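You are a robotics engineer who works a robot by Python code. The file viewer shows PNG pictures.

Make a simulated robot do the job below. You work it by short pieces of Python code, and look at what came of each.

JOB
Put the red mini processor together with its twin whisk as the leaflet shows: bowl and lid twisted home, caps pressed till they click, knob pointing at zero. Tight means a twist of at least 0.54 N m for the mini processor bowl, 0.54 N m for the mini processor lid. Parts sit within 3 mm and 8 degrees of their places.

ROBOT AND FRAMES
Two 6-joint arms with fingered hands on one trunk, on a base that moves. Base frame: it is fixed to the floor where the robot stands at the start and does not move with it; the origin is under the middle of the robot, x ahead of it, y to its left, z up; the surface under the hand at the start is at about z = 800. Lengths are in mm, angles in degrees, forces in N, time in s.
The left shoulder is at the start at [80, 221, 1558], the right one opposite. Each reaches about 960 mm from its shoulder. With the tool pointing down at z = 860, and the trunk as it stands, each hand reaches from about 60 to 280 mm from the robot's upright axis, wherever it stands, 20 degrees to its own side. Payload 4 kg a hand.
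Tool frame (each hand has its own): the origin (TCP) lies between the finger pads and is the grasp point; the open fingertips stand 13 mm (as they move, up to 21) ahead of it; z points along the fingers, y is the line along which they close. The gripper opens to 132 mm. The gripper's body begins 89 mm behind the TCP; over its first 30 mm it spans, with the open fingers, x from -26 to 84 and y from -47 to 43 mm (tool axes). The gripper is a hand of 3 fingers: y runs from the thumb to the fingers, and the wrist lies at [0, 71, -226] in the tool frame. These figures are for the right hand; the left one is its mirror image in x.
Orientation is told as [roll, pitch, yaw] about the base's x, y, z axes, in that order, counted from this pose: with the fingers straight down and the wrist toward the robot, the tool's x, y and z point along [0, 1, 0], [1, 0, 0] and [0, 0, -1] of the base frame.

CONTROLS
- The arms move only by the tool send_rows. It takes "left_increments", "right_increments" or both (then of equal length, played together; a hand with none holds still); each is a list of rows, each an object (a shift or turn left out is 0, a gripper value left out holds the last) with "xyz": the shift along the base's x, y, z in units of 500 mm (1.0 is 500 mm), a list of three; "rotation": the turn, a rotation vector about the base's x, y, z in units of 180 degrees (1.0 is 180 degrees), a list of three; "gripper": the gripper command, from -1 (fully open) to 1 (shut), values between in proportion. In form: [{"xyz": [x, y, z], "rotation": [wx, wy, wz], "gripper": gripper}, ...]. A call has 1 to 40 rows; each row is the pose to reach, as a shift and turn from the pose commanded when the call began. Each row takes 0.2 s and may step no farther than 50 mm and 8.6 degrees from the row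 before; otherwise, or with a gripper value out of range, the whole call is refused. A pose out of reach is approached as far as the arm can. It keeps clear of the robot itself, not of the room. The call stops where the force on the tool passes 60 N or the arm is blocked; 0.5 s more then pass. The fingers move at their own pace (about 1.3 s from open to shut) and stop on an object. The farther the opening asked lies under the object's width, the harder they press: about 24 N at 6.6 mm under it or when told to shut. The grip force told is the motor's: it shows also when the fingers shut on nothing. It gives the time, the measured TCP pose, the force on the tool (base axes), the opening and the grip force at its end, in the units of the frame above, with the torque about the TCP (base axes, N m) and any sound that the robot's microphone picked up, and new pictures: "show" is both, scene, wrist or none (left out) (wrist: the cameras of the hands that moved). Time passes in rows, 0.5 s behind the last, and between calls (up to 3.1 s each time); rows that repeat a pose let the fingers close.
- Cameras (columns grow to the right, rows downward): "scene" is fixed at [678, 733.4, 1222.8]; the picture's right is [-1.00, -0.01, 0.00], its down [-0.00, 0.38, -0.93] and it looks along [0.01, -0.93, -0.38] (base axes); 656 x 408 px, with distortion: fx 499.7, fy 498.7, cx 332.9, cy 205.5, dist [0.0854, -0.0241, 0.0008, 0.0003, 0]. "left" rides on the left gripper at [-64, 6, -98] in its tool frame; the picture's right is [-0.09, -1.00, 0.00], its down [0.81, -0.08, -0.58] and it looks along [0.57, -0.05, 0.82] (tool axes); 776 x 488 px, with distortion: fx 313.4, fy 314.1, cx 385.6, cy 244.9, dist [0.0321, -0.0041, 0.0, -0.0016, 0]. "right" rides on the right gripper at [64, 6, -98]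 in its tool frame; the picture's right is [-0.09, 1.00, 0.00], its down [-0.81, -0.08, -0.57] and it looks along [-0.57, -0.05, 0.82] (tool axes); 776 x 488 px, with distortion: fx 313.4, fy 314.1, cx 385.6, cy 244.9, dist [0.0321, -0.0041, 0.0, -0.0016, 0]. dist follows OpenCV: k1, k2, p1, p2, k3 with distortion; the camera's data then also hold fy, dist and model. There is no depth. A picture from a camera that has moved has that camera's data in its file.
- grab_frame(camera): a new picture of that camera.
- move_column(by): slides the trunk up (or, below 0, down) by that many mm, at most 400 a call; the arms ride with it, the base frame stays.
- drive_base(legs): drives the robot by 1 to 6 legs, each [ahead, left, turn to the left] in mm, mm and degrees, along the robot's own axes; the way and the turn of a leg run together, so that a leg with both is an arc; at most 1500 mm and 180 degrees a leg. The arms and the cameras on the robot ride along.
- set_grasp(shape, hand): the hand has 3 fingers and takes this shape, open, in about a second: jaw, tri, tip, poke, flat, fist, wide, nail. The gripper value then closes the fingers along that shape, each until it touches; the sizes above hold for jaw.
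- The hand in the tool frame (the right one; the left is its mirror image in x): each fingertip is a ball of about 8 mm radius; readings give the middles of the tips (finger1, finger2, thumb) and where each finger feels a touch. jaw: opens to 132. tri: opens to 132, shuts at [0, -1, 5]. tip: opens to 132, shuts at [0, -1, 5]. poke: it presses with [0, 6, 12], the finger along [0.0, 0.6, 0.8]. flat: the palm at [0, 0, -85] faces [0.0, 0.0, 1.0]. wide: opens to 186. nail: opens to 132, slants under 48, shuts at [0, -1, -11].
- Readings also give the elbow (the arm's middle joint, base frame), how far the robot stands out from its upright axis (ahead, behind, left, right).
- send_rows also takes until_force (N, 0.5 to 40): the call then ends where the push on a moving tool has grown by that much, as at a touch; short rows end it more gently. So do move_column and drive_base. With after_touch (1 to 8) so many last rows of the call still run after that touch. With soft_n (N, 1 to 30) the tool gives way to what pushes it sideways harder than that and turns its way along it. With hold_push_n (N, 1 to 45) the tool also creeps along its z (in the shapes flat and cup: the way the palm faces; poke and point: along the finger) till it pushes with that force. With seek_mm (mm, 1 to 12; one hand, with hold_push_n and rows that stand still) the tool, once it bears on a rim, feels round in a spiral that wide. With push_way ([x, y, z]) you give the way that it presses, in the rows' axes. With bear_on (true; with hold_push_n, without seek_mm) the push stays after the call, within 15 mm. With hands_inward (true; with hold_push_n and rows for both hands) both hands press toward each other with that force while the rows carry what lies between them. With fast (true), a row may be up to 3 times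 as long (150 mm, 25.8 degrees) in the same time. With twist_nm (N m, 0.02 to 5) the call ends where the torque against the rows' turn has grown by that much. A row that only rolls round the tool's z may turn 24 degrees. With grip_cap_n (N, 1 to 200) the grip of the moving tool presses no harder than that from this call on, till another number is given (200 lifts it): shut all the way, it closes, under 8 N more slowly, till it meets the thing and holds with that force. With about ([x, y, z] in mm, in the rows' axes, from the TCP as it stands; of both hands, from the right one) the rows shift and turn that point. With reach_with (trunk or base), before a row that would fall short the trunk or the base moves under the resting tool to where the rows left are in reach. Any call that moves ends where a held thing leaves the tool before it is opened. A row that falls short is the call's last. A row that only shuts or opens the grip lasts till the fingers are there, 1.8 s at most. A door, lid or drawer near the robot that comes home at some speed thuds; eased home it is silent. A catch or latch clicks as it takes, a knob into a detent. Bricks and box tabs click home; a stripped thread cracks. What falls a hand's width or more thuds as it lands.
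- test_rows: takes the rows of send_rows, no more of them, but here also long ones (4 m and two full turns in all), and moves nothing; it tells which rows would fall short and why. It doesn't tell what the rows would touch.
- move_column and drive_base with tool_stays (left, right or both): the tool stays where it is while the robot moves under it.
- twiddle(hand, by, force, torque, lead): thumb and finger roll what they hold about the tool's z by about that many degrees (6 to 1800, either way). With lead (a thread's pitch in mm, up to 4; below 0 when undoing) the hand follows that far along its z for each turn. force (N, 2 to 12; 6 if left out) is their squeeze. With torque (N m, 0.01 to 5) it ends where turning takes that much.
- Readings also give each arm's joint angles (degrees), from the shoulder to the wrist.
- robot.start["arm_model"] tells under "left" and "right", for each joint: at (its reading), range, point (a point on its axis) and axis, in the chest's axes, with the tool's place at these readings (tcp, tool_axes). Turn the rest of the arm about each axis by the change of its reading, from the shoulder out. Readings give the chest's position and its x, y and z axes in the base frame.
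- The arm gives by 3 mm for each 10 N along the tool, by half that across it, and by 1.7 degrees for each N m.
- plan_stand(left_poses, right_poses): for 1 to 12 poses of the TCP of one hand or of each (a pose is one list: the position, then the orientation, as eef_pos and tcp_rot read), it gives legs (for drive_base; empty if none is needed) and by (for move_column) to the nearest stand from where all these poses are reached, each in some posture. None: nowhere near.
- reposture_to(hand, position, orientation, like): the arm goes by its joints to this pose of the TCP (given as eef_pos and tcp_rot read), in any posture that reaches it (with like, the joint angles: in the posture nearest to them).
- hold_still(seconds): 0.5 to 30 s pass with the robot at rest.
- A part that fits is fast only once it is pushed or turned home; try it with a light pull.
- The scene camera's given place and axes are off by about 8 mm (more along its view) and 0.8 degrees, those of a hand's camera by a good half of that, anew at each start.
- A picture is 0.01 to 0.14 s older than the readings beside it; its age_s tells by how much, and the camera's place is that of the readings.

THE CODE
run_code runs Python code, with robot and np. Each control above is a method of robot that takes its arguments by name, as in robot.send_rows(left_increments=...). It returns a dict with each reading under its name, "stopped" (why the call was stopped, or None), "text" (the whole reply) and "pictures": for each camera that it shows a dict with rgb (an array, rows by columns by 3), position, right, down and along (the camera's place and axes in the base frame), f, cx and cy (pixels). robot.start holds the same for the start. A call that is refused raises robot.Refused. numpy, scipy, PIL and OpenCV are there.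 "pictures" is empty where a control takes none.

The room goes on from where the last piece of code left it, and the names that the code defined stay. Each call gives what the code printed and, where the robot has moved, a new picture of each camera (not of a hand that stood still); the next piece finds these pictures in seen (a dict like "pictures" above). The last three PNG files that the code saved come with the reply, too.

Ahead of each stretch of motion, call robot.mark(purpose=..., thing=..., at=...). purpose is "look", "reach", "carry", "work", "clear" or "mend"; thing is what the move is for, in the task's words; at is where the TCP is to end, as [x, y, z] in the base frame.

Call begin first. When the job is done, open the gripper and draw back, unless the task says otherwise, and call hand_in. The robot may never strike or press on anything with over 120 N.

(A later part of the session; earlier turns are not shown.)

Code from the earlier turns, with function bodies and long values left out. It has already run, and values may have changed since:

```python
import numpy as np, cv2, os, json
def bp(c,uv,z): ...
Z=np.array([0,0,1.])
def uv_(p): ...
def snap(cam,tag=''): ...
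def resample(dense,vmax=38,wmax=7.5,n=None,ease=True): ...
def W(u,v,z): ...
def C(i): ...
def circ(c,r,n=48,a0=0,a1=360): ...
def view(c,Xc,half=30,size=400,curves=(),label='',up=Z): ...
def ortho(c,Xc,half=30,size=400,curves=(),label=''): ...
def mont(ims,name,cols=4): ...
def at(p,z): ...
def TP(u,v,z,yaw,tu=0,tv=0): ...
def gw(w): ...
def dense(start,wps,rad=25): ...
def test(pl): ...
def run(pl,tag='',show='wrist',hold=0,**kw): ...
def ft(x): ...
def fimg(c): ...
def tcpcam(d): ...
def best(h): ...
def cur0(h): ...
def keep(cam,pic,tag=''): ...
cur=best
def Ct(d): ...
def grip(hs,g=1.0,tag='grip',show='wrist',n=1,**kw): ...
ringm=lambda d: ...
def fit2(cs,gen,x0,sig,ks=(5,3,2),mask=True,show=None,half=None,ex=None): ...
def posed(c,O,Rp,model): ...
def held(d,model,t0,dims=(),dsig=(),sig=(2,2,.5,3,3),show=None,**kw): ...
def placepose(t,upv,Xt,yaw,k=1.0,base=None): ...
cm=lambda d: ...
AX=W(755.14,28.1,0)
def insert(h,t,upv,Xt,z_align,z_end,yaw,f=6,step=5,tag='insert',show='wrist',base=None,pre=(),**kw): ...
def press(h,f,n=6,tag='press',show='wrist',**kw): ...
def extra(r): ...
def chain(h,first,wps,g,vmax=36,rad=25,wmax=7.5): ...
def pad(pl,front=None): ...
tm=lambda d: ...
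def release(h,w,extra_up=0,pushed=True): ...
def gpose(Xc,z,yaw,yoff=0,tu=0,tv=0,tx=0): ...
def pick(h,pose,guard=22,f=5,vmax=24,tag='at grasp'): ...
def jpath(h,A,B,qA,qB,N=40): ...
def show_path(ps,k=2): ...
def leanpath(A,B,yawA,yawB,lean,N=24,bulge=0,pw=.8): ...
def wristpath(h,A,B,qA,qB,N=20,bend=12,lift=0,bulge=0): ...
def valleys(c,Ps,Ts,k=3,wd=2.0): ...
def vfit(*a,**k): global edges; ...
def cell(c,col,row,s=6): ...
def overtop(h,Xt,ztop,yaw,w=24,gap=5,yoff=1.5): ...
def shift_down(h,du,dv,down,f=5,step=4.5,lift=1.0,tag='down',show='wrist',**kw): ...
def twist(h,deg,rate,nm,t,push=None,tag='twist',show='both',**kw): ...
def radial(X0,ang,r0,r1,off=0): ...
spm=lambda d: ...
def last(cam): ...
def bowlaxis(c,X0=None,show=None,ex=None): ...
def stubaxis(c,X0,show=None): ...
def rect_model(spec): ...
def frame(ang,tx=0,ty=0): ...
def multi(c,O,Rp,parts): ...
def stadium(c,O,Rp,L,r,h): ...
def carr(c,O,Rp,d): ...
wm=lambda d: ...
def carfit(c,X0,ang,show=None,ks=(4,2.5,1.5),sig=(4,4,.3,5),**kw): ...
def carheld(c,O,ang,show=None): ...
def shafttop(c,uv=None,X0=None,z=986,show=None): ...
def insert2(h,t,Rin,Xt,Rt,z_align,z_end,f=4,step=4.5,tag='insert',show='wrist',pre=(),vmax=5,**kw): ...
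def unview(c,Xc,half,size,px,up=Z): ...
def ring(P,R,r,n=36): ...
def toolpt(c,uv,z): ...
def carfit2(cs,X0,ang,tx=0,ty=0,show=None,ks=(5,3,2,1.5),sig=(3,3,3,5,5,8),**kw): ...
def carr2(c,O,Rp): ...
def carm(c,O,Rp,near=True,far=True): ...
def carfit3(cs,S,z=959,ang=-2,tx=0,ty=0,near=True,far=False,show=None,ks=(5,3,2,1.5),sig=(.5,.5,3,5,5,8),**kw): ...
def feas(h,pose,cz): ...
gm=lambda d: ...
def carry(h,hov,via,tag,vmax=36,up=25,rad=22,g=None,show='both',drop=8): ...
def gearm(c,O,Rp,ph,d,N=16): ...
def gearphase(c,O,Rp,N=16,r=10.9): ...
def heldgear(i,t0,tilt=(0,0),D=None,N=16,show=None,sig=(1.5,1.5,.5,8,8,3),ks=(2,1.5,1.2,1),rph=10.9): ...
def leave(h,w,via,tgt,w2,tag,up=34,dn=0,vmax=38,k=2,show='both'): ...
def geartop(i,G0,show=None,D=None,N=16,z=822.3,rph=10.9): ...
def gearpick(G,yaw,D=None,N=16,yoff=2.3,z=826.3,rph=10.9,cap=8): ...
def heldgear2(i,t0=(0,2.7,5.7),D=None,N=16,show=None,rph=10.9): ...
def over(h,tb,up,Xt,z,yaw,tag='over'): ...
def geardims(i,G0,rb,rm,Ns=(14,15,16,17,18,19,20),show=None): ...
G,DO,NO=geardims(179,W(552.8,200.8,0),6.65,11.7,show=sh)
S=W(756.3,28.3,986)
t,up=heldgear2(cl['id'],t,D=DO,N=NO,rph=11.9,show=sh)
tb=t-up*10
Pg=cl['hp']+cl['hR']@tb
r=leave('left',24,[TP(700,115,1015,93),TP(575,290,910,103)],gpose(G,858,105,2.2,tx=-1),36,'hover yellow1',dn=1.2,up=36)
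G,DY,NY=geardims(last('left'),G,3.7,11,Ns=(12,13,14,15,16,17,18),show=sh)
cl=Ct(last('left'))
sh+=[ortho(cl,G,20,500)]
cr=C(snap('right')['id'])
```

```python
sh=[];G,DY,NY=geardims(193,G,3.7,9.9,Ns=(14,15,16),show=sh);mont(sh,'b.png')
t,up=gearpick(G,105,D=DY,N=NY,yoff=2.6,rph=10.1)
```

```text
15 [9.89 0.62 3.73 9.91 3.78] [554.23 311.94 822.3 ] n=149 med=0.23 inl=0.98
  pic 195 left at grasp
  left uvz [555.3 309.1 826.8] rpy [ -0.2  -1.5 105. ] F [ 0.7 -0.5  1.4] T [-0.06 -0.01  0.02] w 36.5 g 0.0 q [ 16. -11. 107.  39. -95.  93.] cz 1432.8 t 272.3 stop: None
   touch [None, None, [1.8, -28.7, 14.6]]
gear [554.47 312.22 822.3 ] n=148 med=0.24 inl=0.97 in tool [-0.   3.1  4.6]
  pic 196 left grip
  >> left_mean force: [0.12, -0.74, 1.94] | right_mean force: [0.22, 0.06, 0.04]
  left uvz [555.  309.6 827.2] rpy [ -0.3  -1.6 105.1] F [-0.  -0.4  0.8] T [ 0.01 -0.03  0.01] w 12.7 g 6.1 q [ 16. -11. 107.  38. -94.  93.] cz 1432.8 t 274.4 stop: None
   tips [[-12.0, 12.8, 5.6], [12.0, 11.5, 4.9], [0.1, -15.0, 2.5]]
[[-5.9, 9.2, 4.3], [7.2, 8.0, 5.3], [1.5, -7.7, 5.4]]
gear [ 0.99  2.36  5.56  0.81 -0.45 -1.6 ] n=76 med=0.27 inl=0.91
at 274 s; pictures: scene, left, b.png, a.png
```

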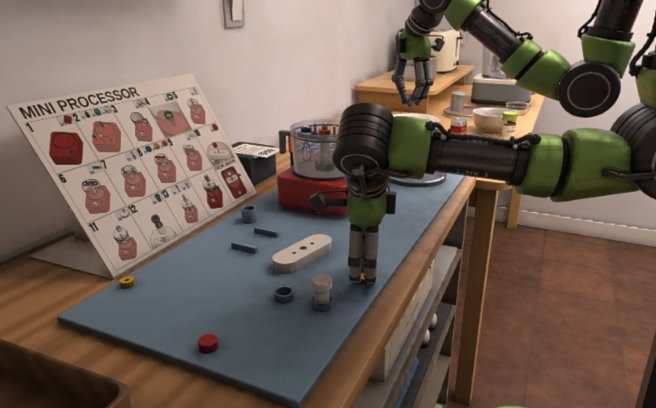

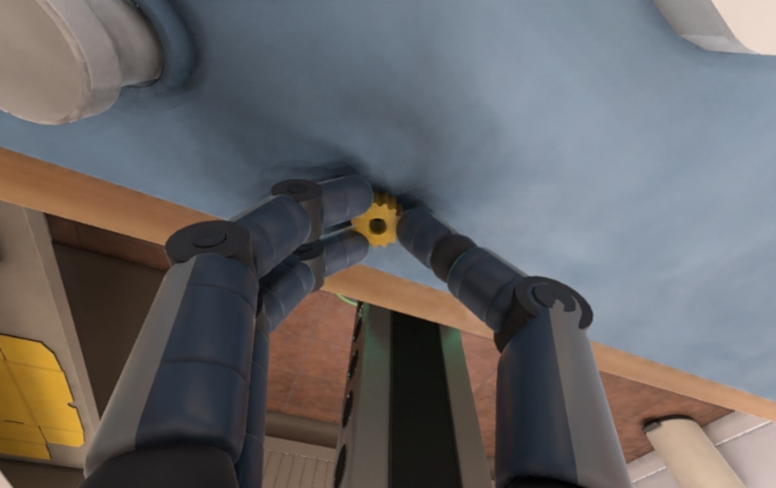

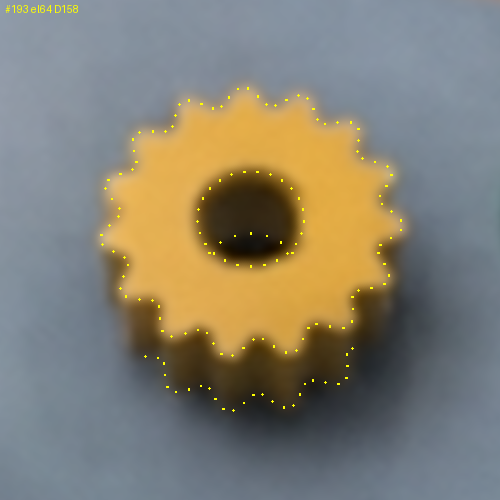

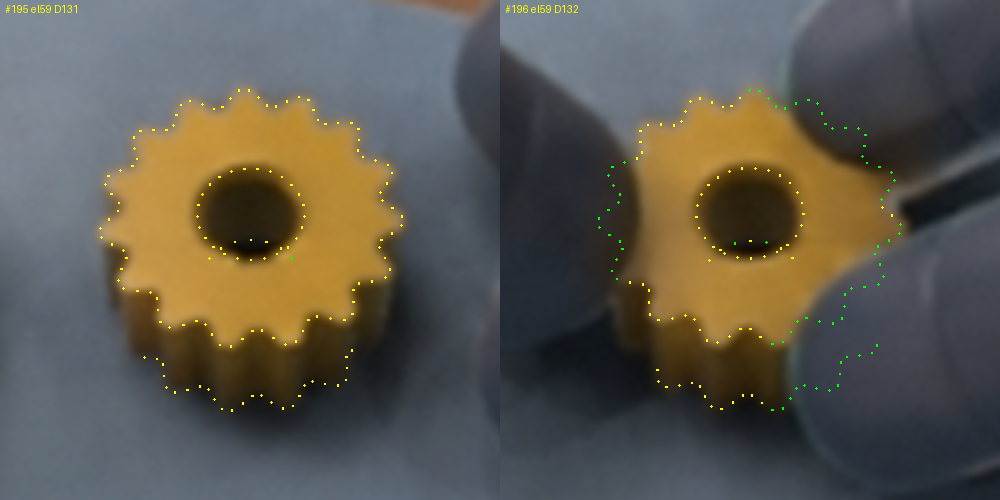

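```python
pin_n=W(756.3,28.2,982)-22.65*frame(-1.6)[:,0]
hov=placepose(t,up,at(pin_n,982+27+10),98)
robot.mark(purpose='carry',thing='yellow gear',at=[float(a) for a in at(pin_n,985)])
r=carry('left',hov,[TP(595,255,925,103),TP(680,110,1026,99),(hov[0]+W(-14,22,4),hov[1])],'gear hover')
cl=Ct(last('left'));cr=C(snap('right')['id']);sh=[]
t,up=heldgear2(cl['id'],t,D=DY,N=NY,rph=10.1,show=sh)
x=carfit3(cl,W(756,27.5,0),960.3,-1.3,-1,0,far=True,show=sh,sig=(2,2,.3,3,1,1))
Pn=x[:3]+frame(*x[3:])@np.array([-22.67,0,21.7]);print('pin',uv_(Pn))
sh.append(view(cl,Pn,18,500,[circ(Pn,3),circ(Pn-Z*19.7,3)]))
mont(sh,'a.png',3)
```

```text
[((556.0), (309.0), (844.0)), ((566.0), (294.0), (872.0)), ((580.0), (276.0), (897.0)), ((593.0), (257.0), (921.0)), ((608.0), (233.0), (940.0)), ((622.0), (208.0), (958.0)), ((637.0), (183.0), (975.0)), ((652.0), (158.0), (992.0)), ((666.0), (133.0), (1010.0)), ((682.0), (107.0), (1024.0)), ((700.0), (79.0), (1027.0)), ((718.0), (53.0), (1028.0)), ((729.0), (35.0), (1026.0)), ((735.0), (27.0), (1025.0))]
left 14 margin 12 err 0.2 qend [-22.  28.  90.  34. -96. 130.]
every row is in reach
  pic 197 scene gear hover
  pic 198 left gear hover
  left uvz [ 735.8   26.  1024.6] rpy [ 0.6 -0.8 97.7] F [ 0.1 -0.6  0.3] T [0.02 0.03 0.02] w 12.1 g 5.0 q [-22.  28.  91.  34. -96. 130.] cz 1433.6 t 278.5 stop: None
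[[-12.0, 12.8, 5.6], [12.0, 13.2, 4.6], [0.1, -15.0, 2.5]] [[-6.3, 9.8, 5.2], [9.0, 8.5, 4.7], [1.6, -7.4, 4.1]]
  pic 199 right 
gear [ 0.7   2.64  5.39  2.45 -0.47 -0.94] n=81 med=0.19 inl=0.98
carrier [757.17  28.43 960.24] [-2.1 -0.4  0.7] n=128 med=0.29 inl=0.75
pin [734.8   29.4  982.23]
at 279 s; pictures: scene, left, a.png
```

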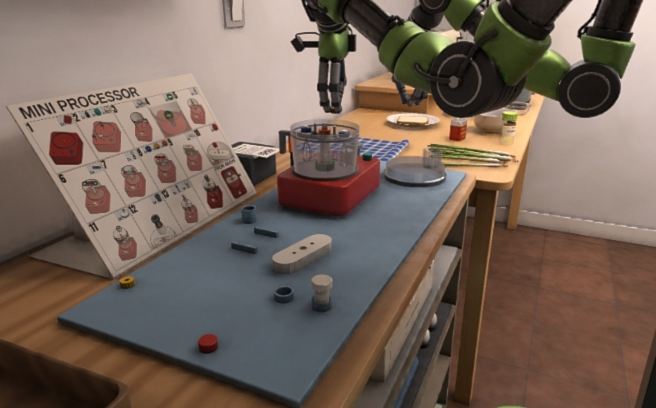

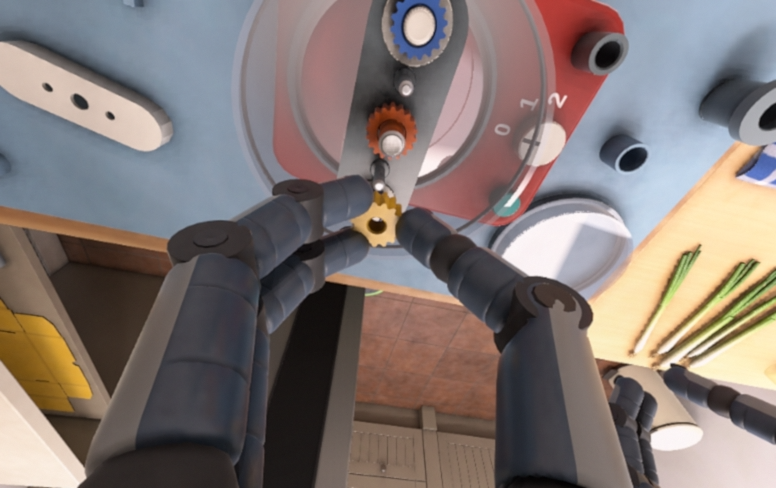

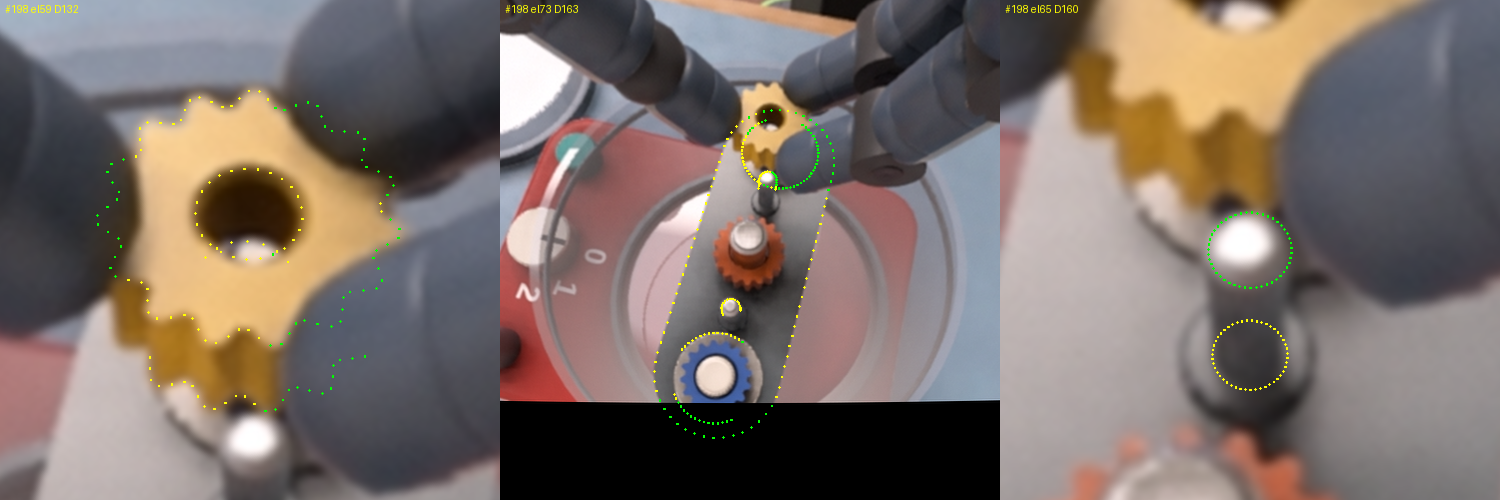

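```python
tb=t-up*10;S=W(734.6,29.0,982.2)
r=over('left',tb,up,S,986,98,'over pin')
cl=Ct(last('left'));cr=C(snap('right')['id']);sh=[];t,up=heldgear2(cl['id'],t,D=DY,N=NY,rph=10.1,show=sh);tb=t-up*10
Pg=cl['hp']+cl['hR']@tb;print('gear bottom',uv_(Pg),'axis',uv_(cl['hR']@up).round(3))
x=carfit3(cl,W(756,27.5,0),960.3,-1.8,-1,0,far=True,show=sh,sig=(2,2,.3,3,1,1));Pn=x[:3]+frame(*x[3:])@np.array([-22.67,0,21.7]);print('pin',uv_(Pn))
sh+=[view(cr,S,25,500,[circ(Pg,10.5),circ(Pn,3)]),view(cl,S,20,500,[circ(Pn,3),circ(at(Pn,962.3),3),circ(at(Pn,962.3),5.2)])];mont(sh,'a.png',4)
```

```text
pic 200 scene over pin
  pic 201 left over pin
  left uvz [ 734.    25.8 1000.2] rpy [ 0.5 -2.  98.1] F [-0.6  0.1 -0.4] T [ 0.    0.01 -0.01] w 12.1 g 5.4 q [-22.  26.  89.  32. -94. 129.] cz 1433.6 t 279.9 stop: None
  pic 202 right 
gear [ 0.67  2.66  5.34  2.65 -0.26 -0.76] n=84 med=0.27 inl=0.98
gear bottom [732.84  28.36 985.  ] axis [0.   0.01 1.  ]
carrier [756.29  28.32 959.98] [-2.1 -0.2  0.5] n=104 med=0.51 inl=0.64
pin [733.83  29.21 981.88]
at 280 s; pictures: scene, left, a.png
```

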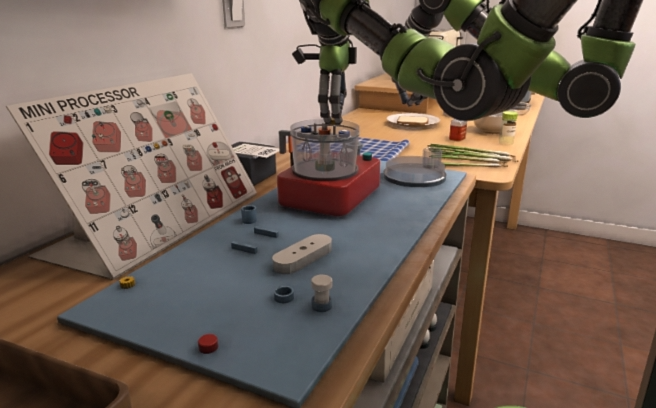

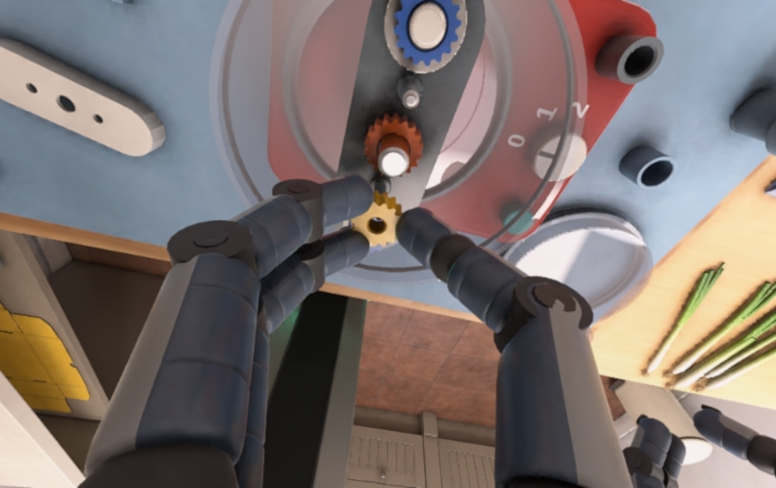

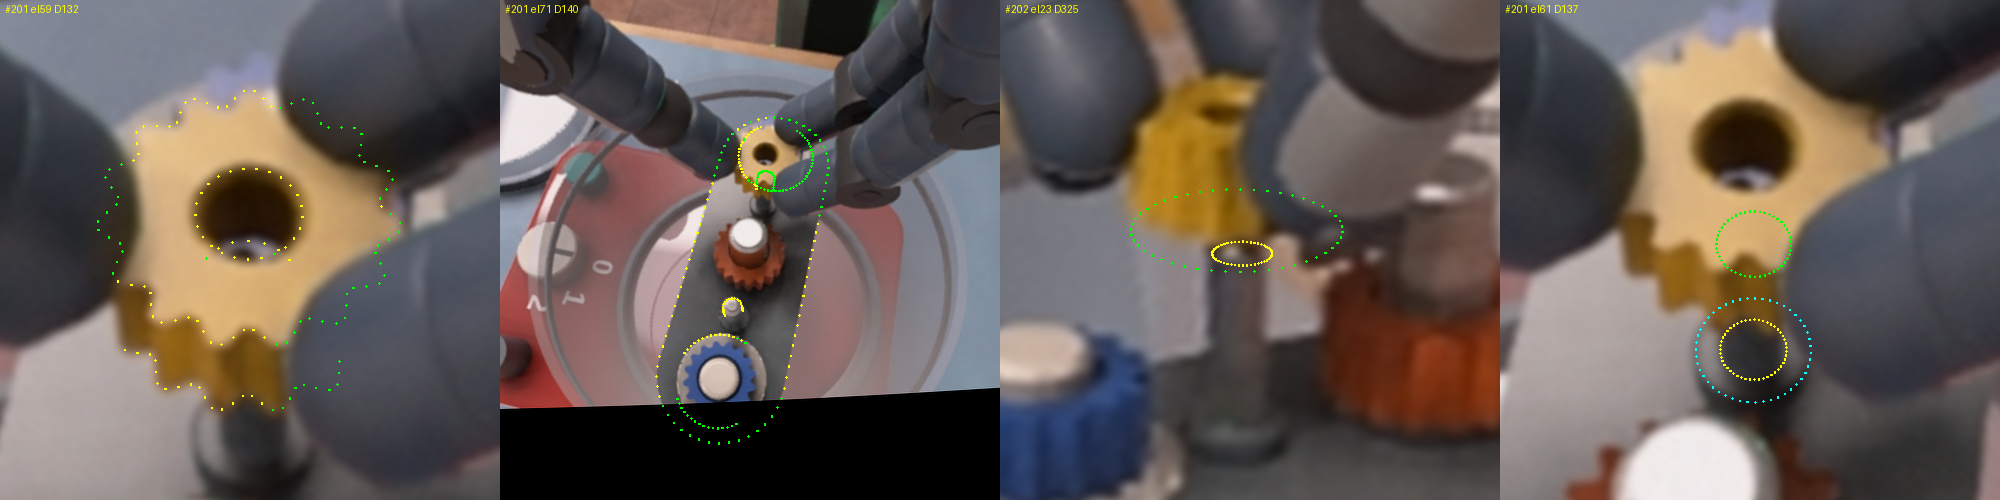

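```python
r=shift_down('left',.5,.6,15.5,f=2.2,step=3.5,lift=0,tag='gear on',show='both');print(r['left_fingertips'],r.get('left_touch'))
cl=Ct(last('left'));cr=C(snap('right')['id']);sh=[];t,up=heldgear2(cl['id'],t,D=DY,N=NY,rph=10.1,show=sh);tb=t-up*10
Pg=cl['hp']+cl['hR']@tb;print('gear bottom',uv_(Pg),'axis',uv_(cl['hR']@up).round(3))
sh+=[view(cr,at(S,972),30,500),view(cr,at(AX,965),70,500)];mont(sh,'a.png',3)
```

```text
pic 203 scene gear on
  pic 204 left gear on
  left uvz [734.7  25.9 986. ] rpy [ 0.5 -2.  98.1] F [ 0.2 -0.2  0.5] T [0.02 0.01 0.01] w 12.1 g 5.6 q [-22.  26.  88.  32. -92. 128.] cz 1433.6 t 281.8 stop: None
[[-12.0, 12.8, 5.6], [12.0, 13.2, 4.6], [0.1, -15.0, 2.5]] [[-5.8, 9.1, 5.3], [8.2, 7.4, 5.8], [0.6, -6.7, 4.1]]
  pic 205 right 
gear [ 0.54  2.45  5.2   1.88 -0.13 -1.16] n=78 med=0.26 inl=0.90
gear bottom [733.67  28.46 970.92] axis [ 0.01 -0.    1.  ]
at 282 s; pictures: scene, left, a.png
```

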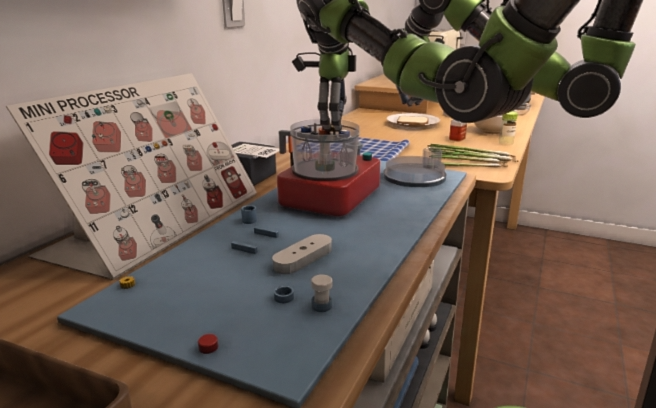

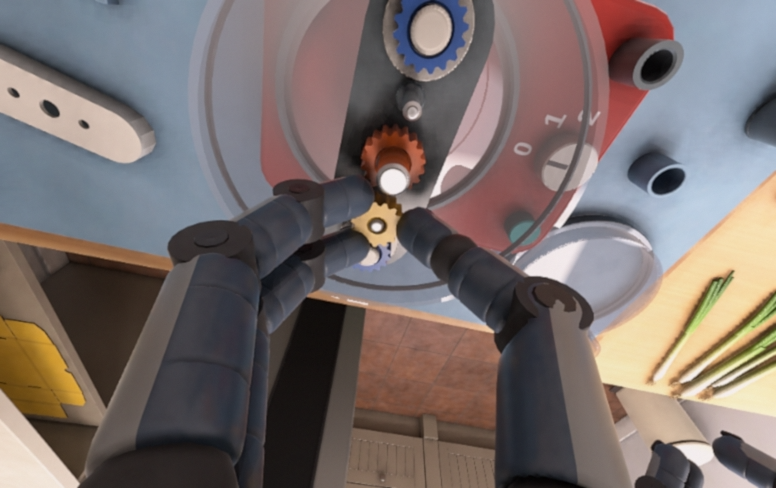

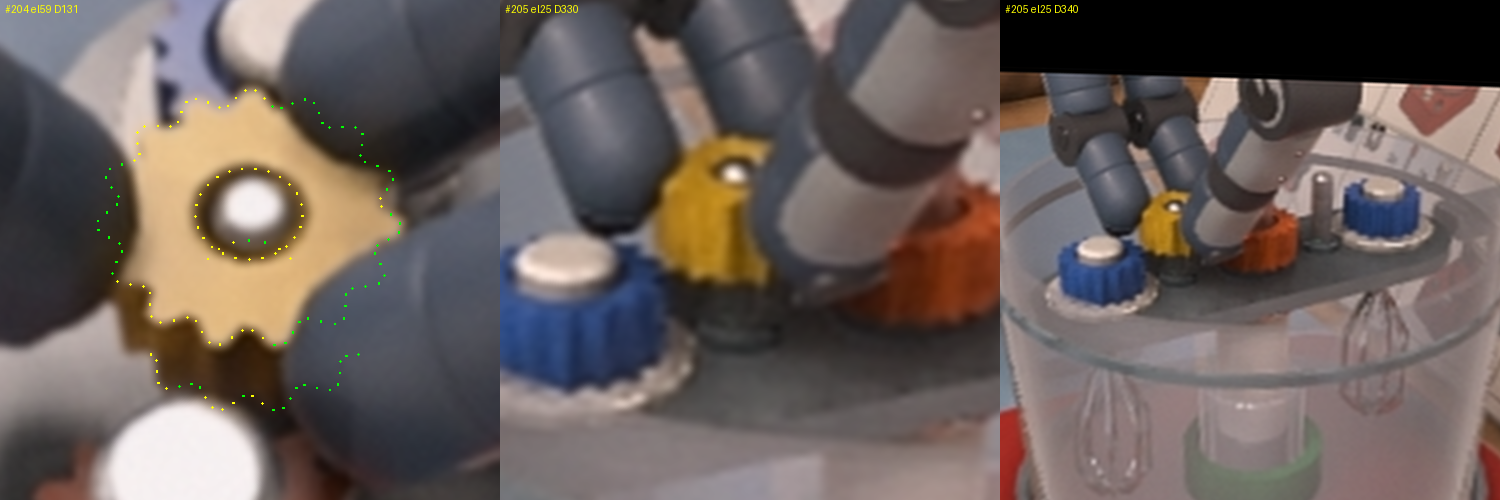

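```python
G=W(882.3,471.2,822.3)
print([(y,int(feas('left',TP(882.3,471.2,826,y),1433)[0])) for y in (165,170,174,178,182)])
robot.mark(purpose='reach',thing='yellow gear',at=[float(a) for a in at(G,827)])
r=leave('left',20,[TP(762,120,1018,112),TP(855,420,925,162)],gpose(G,860,173,2.2,tx=-1),34,'hover yellow2',dn=.5,up=30)
sh=[];G=geartop(last('left'),G,sh,D=DY,N=NY,rph=10.1)
cr=C(snap('right')['id']);x2=carfit3(cr,W(756,27.5,0),961,-2.4,-2,0,far=True,sig=(2,2,2,3,3,3));sh.append(view(cr,at(AX,965),70,500));mont(sh,'a.png')
```

```text
[(165, -99), (170, 8), (174, 11), (178, 13), (182, 15)]
[((735), (26), (986)), ((735), (26), (986)), ((735), (27), (1004)), ((743), (55), (1017)), ((753), (89), (1017)), ((763), (122), (1016)), ((772), (154), (1008)), ((782), (186), (998)), ((792), (217), (988)), ((802), (249), (978)), ((812), (281), (968)), ((822), (313), (958)), ((832), (344), (948)), ((841), (376), (939)), ((851), (408), (928)), ((863), (433), (908)), ((874), (452), (884)), ((881), (465), (868)), ((884), (471), (860))]
left 19 margin 20 err 0.1 qend [ 18.  43.  36.  22. -45. 144.]
every row is in reach
  pic 206 scene hover yellow2
  pic 207 left hover yellow2
  left uvz [887.2 472.9 858.8] rpy [ -0.3  -1.2 173.2] F [ 0.3 -0.7  0.1] T [-0.04  0.   -0.03] w 32.8 g 0.2 q [ 18.  42.  38.  21. -46. 145.] cz 1434.9 t 286.9 stop: None
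gear [879.72 472.65 822.3 ] n=149 med=0.16 inl=0.96 in tool [ 1.3  6.6 36.7]
  pic 208 right 
carrier [756.    28.14 961.48] [-1.9 -1.9 -0.4] n=189 med=0.42 inl=0.71
at 287 s; pictures: scene, left, a.png
```

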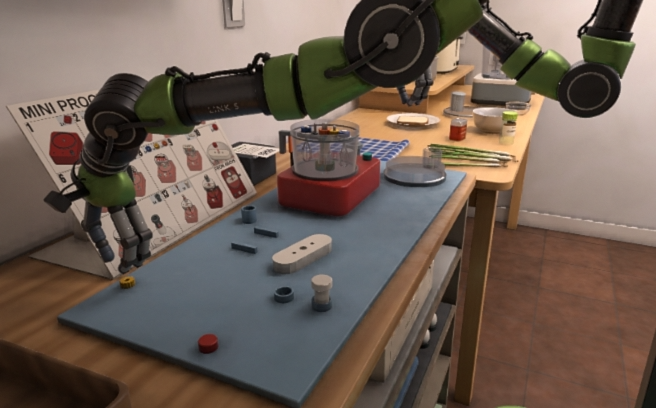

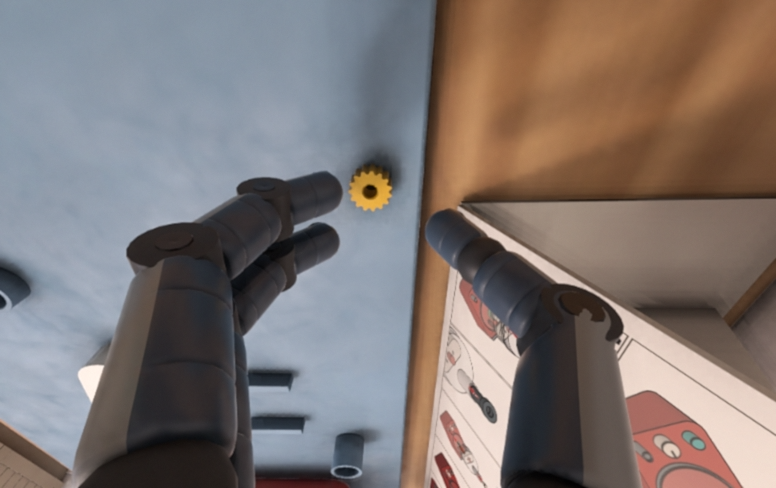

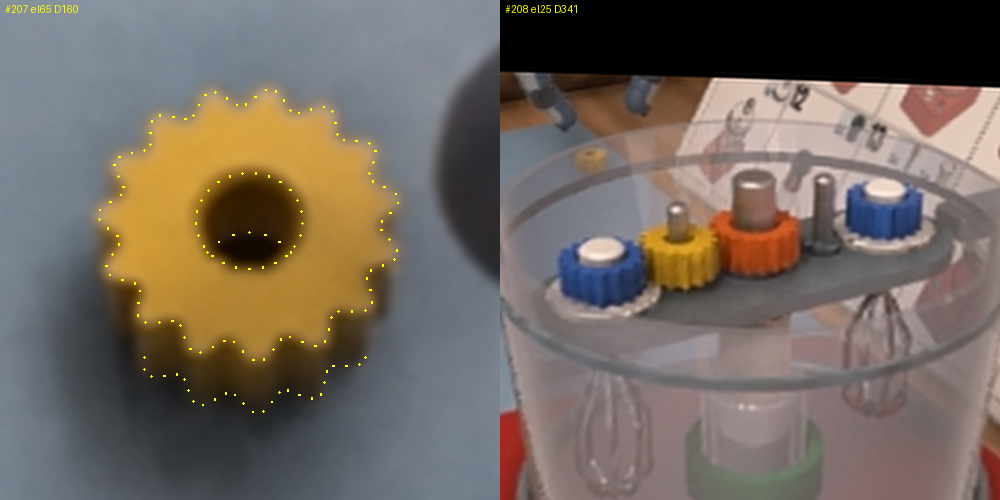

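```python
gp=gpose(G,827.0,176,2.0,tx=-.4)
d=dense(cur('left'),[(gp[0]+Z*16,gp[1]),gp],6);ps=resample(d,5,3,ease=False);pl={'left':(ps,[gw(27)]*len(ps))}
if test(pl):
    r=run(pl,'at grasp',until_force=2.5);print(r.get('left_touch'),r['left_fingertips']);sh=[]
    G=geartop(last('left'),G,sh,D=DY,N=NY,rph=10.1);mont(sh,'a.png')
```

```text
left 7 margin 13 err 0.2 qend [ 18.  46.  25.  24. -36. 143.]
every row is in reach
  pic 209 left at grasp
  left uvz [880.9 471.8 826.4] rpy [  0.2  -0.6 175.8] F [-0.8  0.2  1.9] T [-0.06  0.02  0.01] w 27.8 g 0.0 q [ 18.  43.  30.  23. -39. 144.] cz 1434.9 t 289.0 stop: None
[None, [9.4, 20.7, 15.0], None] [[-11.9, 21.0, 4.4], [12.1, 22.5, 6.1], [0.6, -22.9, 4.2]]
gear [879.62 471.56 822.3 ] n=144 med=0.19 inl=0.96 in tool [0.3 1.2 4.1]
at 289 s; pictures: scene, left, a.png
```

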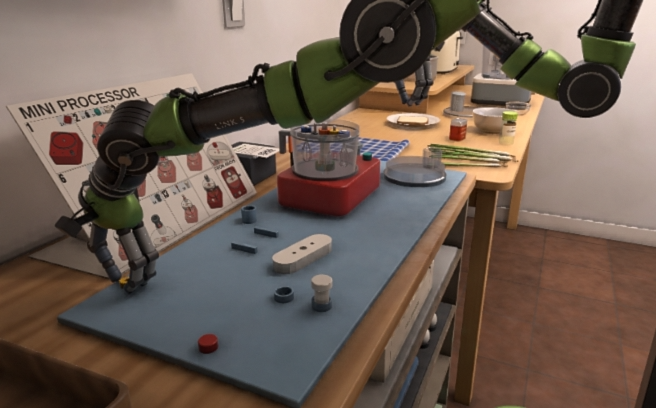

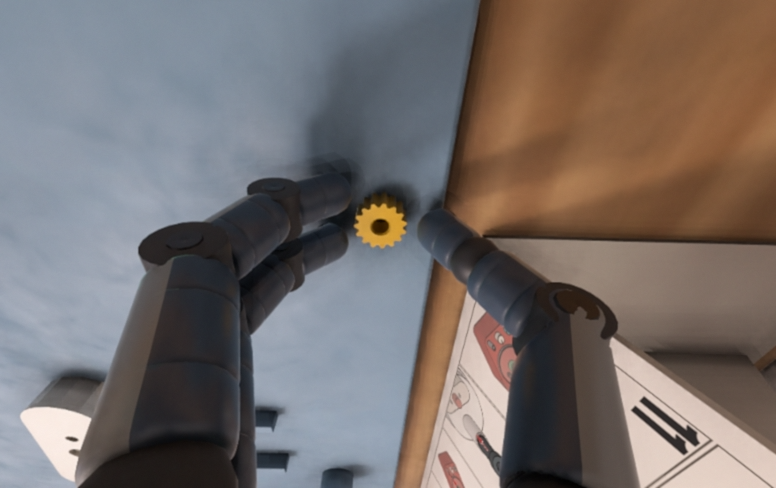

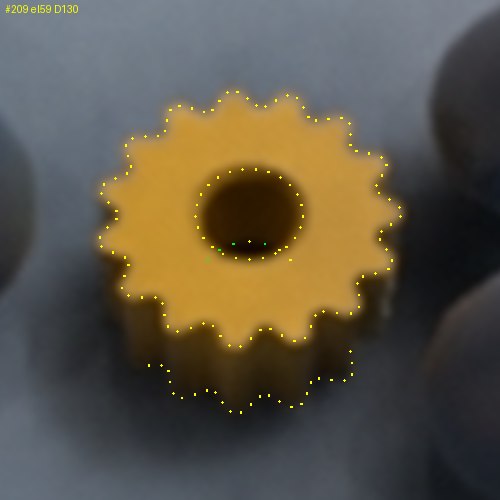

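```python
r=grip('left',1.0,grip_cap_n=8,n=2);tc=r.get('left_touch');print(tc);sh=[]
t,up=heldgear2(last('left'),(0.5,2.4,5.2),D=DY,N=NY,rph=10.1,show=sh)
if tc and all(a is not None and a[2]<8 for a in tc):
    pin_f=W(756.3,28.2,982)+22.65*frame(-2)[:,0]
    hov=placepose(t,up,at(pin_f,982+27+10),82)
    robot.mark(purpose='carry',thing='yellow gear',at=[float(a) for a in at(pin_f,985)])
    r=carry('left',hov,[TP(850,400,915,156),TP(795,130,1026,98),(hov[0]+W(4,25,4),hov[1])],'gear hover')
    cl=Ct(last('left'));cr=C(snap('right')['id'])
    t,up=heldgear2(cl['id'],t,D=DY,N=NY,rph=10.1,show=sh)
    x=carfit3(cl,W(756,27.5,0),960.3,-2,-1,0,far=True,show=sh,sig=(2,2,.3,3,1,1))
    Pn=x[:3]+frame(*x[3:])@np.array([22.67,0,21.7]);print('pin',uv_(Pn))
    sh.append(view(cl,Pn,18,500,[circ(Pn,3),circ(Pn-Z*19.7,3)]))
mont(sh,'a.png',4)
```

```text
pic 210 left grip
  >> left_mean force: [0.56, -0.44, 2.49] | right_mean force: [0.0, 0.07, 0.09]
  left uvz [881.  471.6 826.4] rpy [  0.2  -0.6 175.8] F [ 1.3 -0.4  1.1] T [ 0.03 -0.05 -0.04] w 9.8 g 8.2 q [ 18.  43.  31.  23. -39. 144.] cz 1434.9 t 290.6 stop: None
   tips [[-12.1, 12.0, 4.2], [11.9, 11.5, 5.4], [0.2, -15.1, 4.3]]
[[-8.2, 7.1, 4.8], [7.7, 6.8, 4.7], [-0.8, -8.9, 6.1]]
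gear [-0.44  1.09  4.89  3.45  1.02 -9.81] n=78 med=0.21 inl=0.91
[((880.0), (470.0), (843.0)), ((872.0), (451.0), (870.0)), ((862.0), (427.0), (891.0)), ((852.0), (402.0), (912.0)), ((844.0), (372.0), (927.0)), ((838.0), (341.0), (939.0)), ((832.0), (310.0), (952.0)), ((825.0), (279.0), (965.0)), ((819.0), (248.0), (978.0)), ((813.0), (217.0), (990.0)), ((806.0), (186.0), (1003.0)), ((800.0), (155.0), (1016.0)), ((794.0), (123.0), (1025.0)), ((788.0), (89.0), (1027.0)), ((783.0), (57.0), (1027.0)), ((780.0), (37.0), (1025.0)), ((778.0), (26.0), (1024.0))]
left 17 margin 13 err 0.1 qend [ -21.   36.   76.   36. -100.  113.]
every row is in reach
  pic 211 scene gear hover
  pic 212 left gear hover
  left uvz [ 776.7   25.3 1023.7] rpy [-0.8 -3.2 82.2] F [-0.1  0.6 -0.8] T [-0.04 -0.02  0.01] w 9.4 g 8.0 q [ -21.   36.   78.   36. -101.  114.] cz 1434.9 t 294.6 stop: None
[[-12.1, 12.0, 4.2], [11.9, 11.5, 5.4], [-0.1, -14.0, 4.4]] [[-8.2, 7.4, 5.6], [7.3, 7.3, 4.5], [-0.1, -7.8, 4.1]]
  pic 213 right 
gear [ -0.87   0.96   4.66   3.19   1.02 -10.27] n=71 med=0.24 inl=0.93
carrier [756.42  28.39 960.3 ] [-1.3 -0.2 -1.1] n=159 med=0.47 inl=0.68
pin [778.67  27.97 982.42]
at 295 s; pictures: scene, left, a.png
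```

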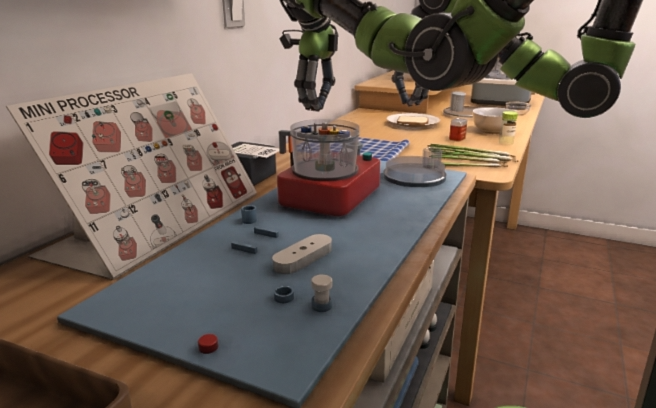

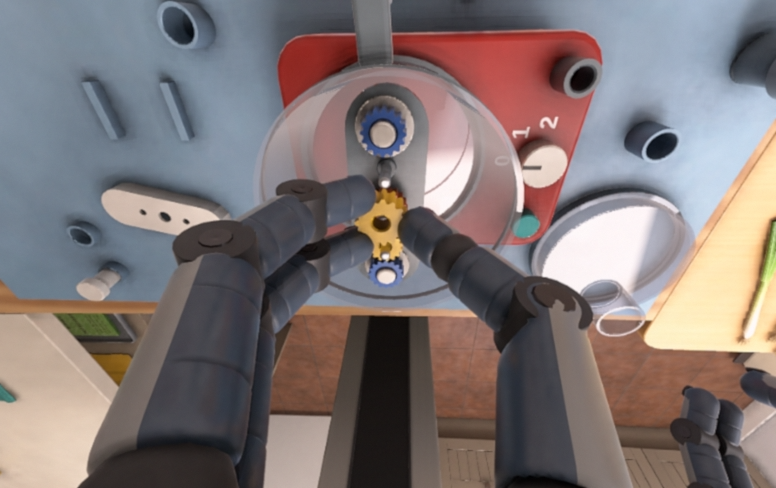

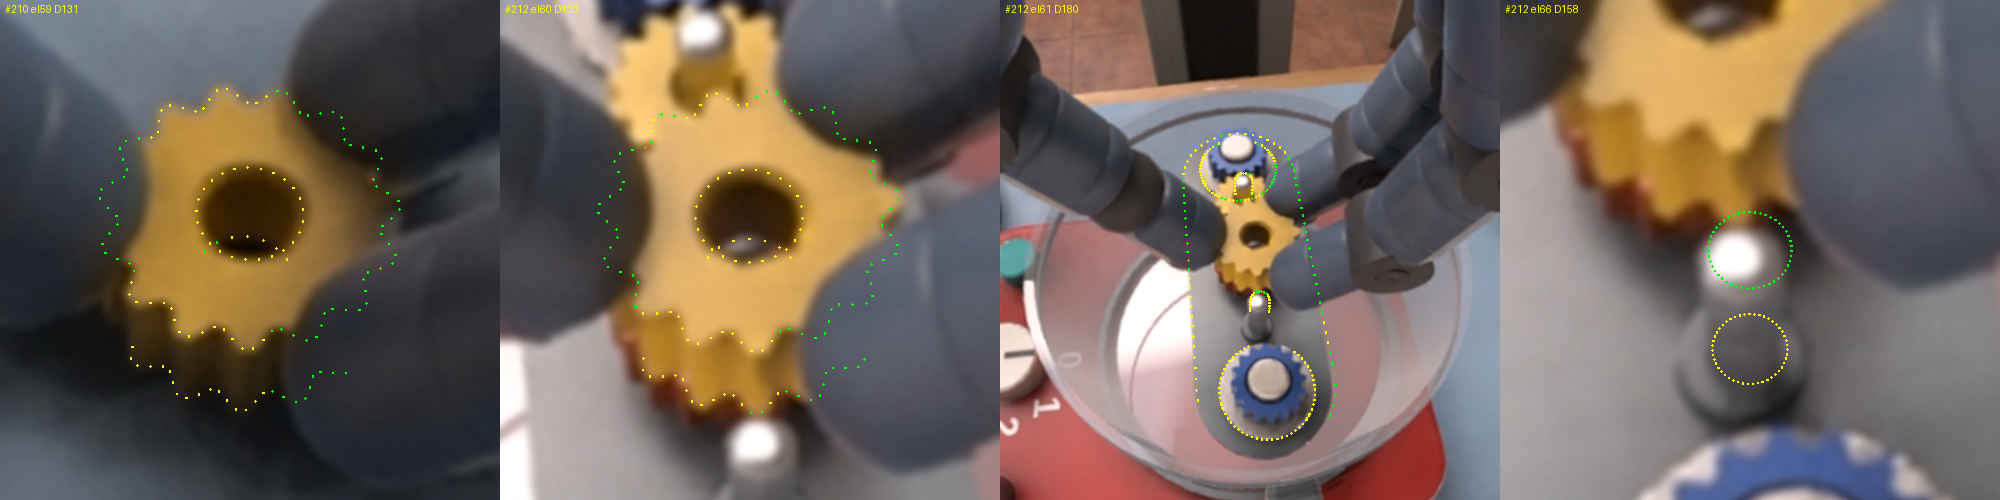

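```python
tb=t-up*10;S=W(779.0,27.1,982.2)
r=over('left',tb,up,S,985.5,82,'over pin')
cl=Ct(last('left'));cr=C(snap('right')['id']);sh=[];t,up=heldgear2(cl['id'],t,D=DY,N=NY,rph=10.1,show=sh);tb=t-up*10
Pg=cl['hp']+cl['hR']@tb;print('gear bottom',uv_(Pg),'axis',uv_(cl['hR']@up).round(3))
x=carfit3(cl,W(756,27.5,0),960.3,-1.8,-1,0,far=True,show=sh,sig=(2,2,.3,3,1,1));Pn=x[:3]+frame(*x[3:])@np.array([22.67,0,21.7]);print('pin',uv_(Pn))
sh+=[view(cr,S,25,500,[circ(Pg,10.5),circ(Pn,3)]),view(cl,S,20,500,[circ(Pn,3),circ(at(Pn,962.3),3),circ(at(Pn,962.3),5.2)])];mont(sh,'a.png',4)
```

```text
pic 214 scene over pin
  pic 215 left over pin
  left uvz [ 778.4   26.3 1002.2] rpy [-1.2 -3.4 82.2] F [-0.4  0.7 -0.8] T [ 0.01 -0.02  0.  ] w 9.2 g 8.6 q [-21.  35.  76.  36. -98. 112.] cz 1434.9 t 296.1 stop: None
  pic 216 right 
gear [-1.01  0.42  4.4  -1.59 -0.24 12.47] n=71 med=0.23 inl=0.97
gear bottom [779.92  27.69 987.89] axis [-0.04 -0.08  1.  ]
carrier [756.36  28.61 960.46] [-1.2 -1.4 -0.3] n=164 med=0.46 inl=0.71
pin [778.91  28.67 982.29]
at 296 s; pictures: scene, left, a.png
```

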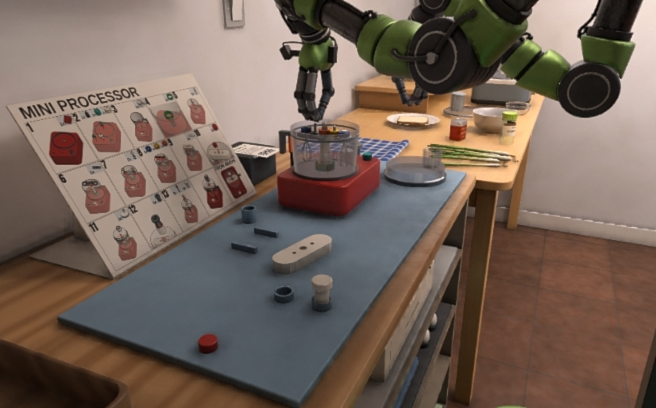

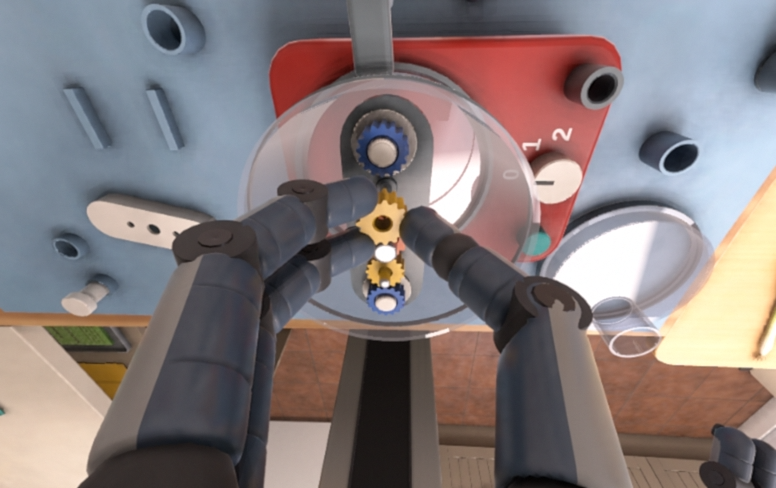

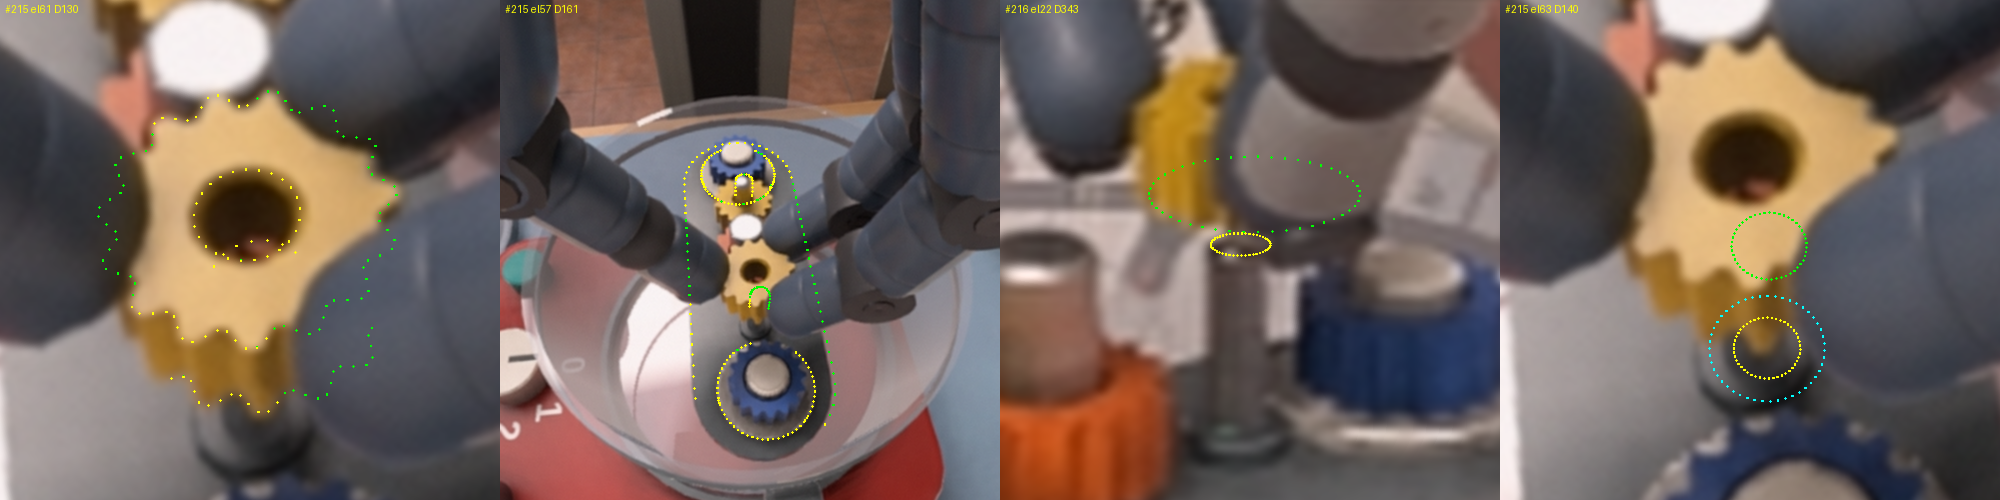

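```python
p,R=cur('left');Pg=p+R@tb;tg=Pg+W(-1.0,-.1,0)
a=placepose(tb,up,at(tg,Pg[2]-2),82,base=R,k=.75)
ps=resample(dense((p,R),[a],2),6,3,ease=False);ps+=[(a[0]-Z*d_,a[1]) for d_ in (3.5,7,11,14.8)]
r=run({'left':(ps,[None]*len(ps))},'gear on',show='both',until_force=2.2);print(r['left_fingertips'],r.get('left_touch'))
cl=Ct(last('left'));cr=C(snap('right')['id']);sh=[];t,up=heldgear2(cl['id'],t,D=DY,N=NY,rph=10.1,show=sh);tb=t-up*10
Pg=cl['hp']+cl['hR']@tb;print('gear bottom',uv_(Pg),'axis',uv_(cl['hR']@up).round(3))
sh+=[view(cr,at(S,972),30,500),view(cr,at(AX,965),70,500)];mont(sh,'a.png',3)
```

```text
pic 217 scene gear on
  pic 218 left gear on
  left uvz [777.7  27.2 985.4] rpy [-0.4  0.5 81.8] F [-0.3 -0.3  0.9] T [ 0.02 -0.01  0.  ] w 9.2 g 8.1 q [-19.  34.  74.  40. -96. 109.] cz 1434.9 t 297.9 stop: None
[[-12.5, 11.4, 4.7], [12.3, 9.8, 4.9], [0.2, -14.6, 3.8]] [[-9.5, 6.8, 6.2], [6.5, 6.8, 4.5], [-0.2, -8.5, 5.1]]
  pic 219 right 
gear [ -1.27   0.58   4.11  -0.7   -0.7  -11.74] n=70 med=0.33 inl=0.96
gear bottom [779.28  27.54 971.28] axis [-0.02 -0.    1.  ]
at 298 s; pictures: scene, left, a.png
```

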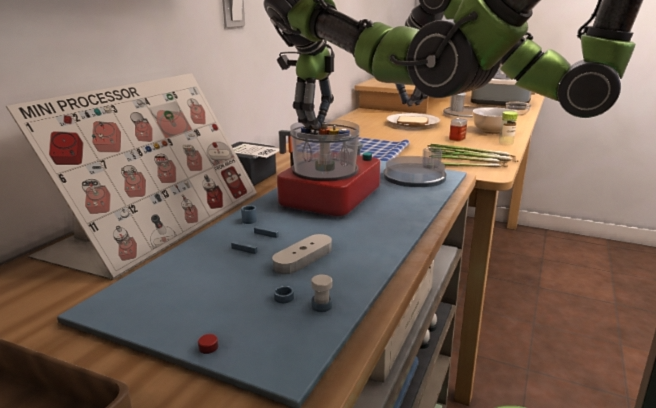

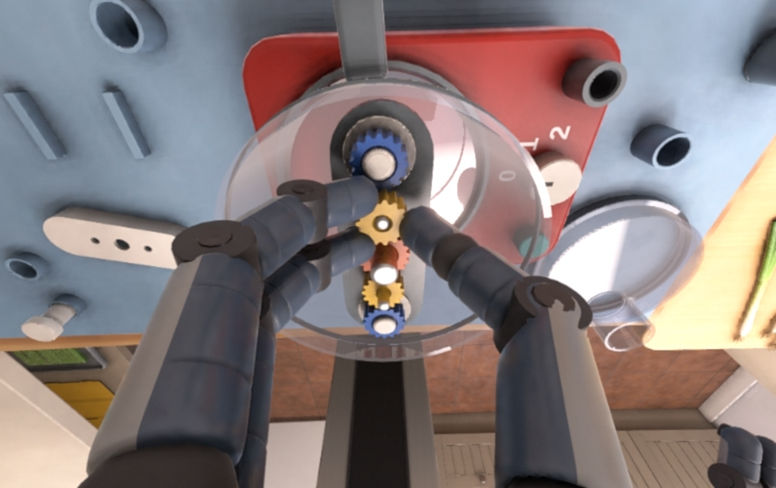

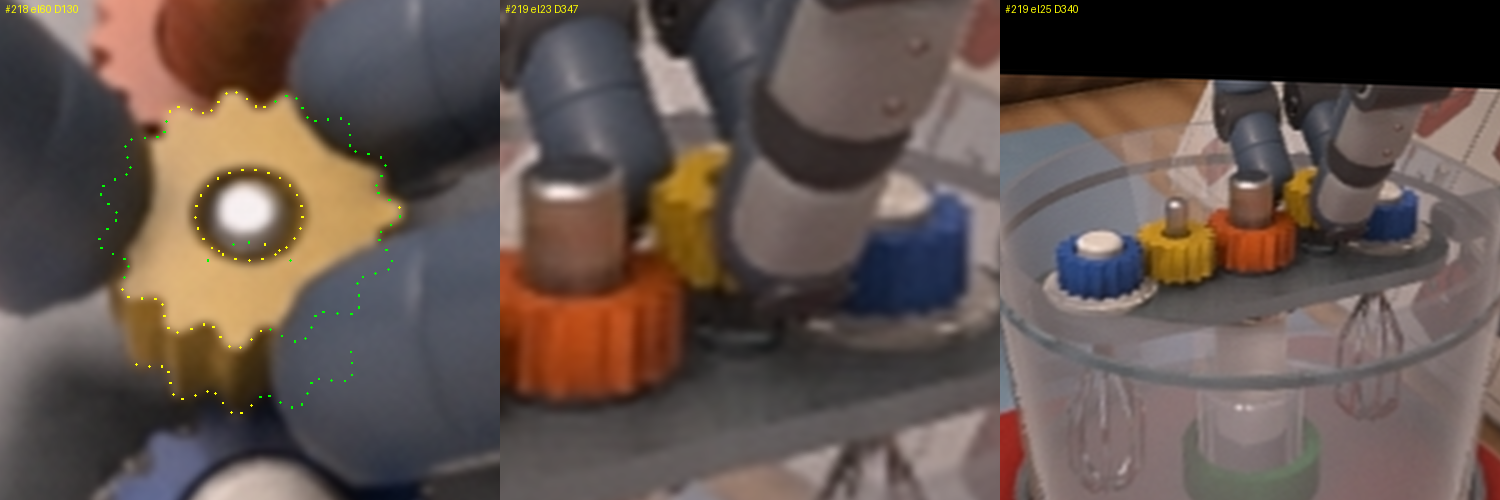

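```python
Xc=W(676.3,284.3,832)
robot.mark(purpose='reach',thing='gear cover',at=[float(a) for a in at(Xc,830)])
r=leave('left',18,[TP(748,115,1018,105),TP(690,255,920,152)],gpose(Xc,872,164.5,0,tx=-1.5),62,'hover cover',dn=.3,up=30)
cl=Ct(last('left'));cr=C(snap('right')['id']);sh=[view(cl,Xc,75,700),ortho(cl,Xc,75,700),view(cr,at(AX,965),70,700)];mont(sh,'a.png')
```

```text
[((778), (27), (985)), ((778), (27), (985)), ((777), (28), (1004)), ((769), (53), (1016)), ((760), (79), (1017)), ((751), (105), (1017)), ((742), (128), (1009)), ((734), (149), (994)), ((725), (170), (979)), ((717), (191), (965)), ((708), (212), (950)), ((699), (233), (936)), ((691), (253), (919)), ((683), (269), (897)), ((679), (279), (880)), ((676), (284), (872))]
left 16 margin 11 err 0.2 qend [  2.  -0. 103.  12. -66. 161.]
every row is in reach
  pic 220 scene hover cover
  pic 221 left hover cover
  left uvz [676.7 283.7 871.4] rpy [  0.2  -1.7 164.4] F [-0.2  0.4 -0.2] T [-0.01 -0.03 -0.01] w 62.0 g 0.1 q [  2.  -1. 104.  12. -67. 161.] cz 1433.5 t 303.0 stop: None
  pic 222 right
at 303 s; pictures: scene, left
```

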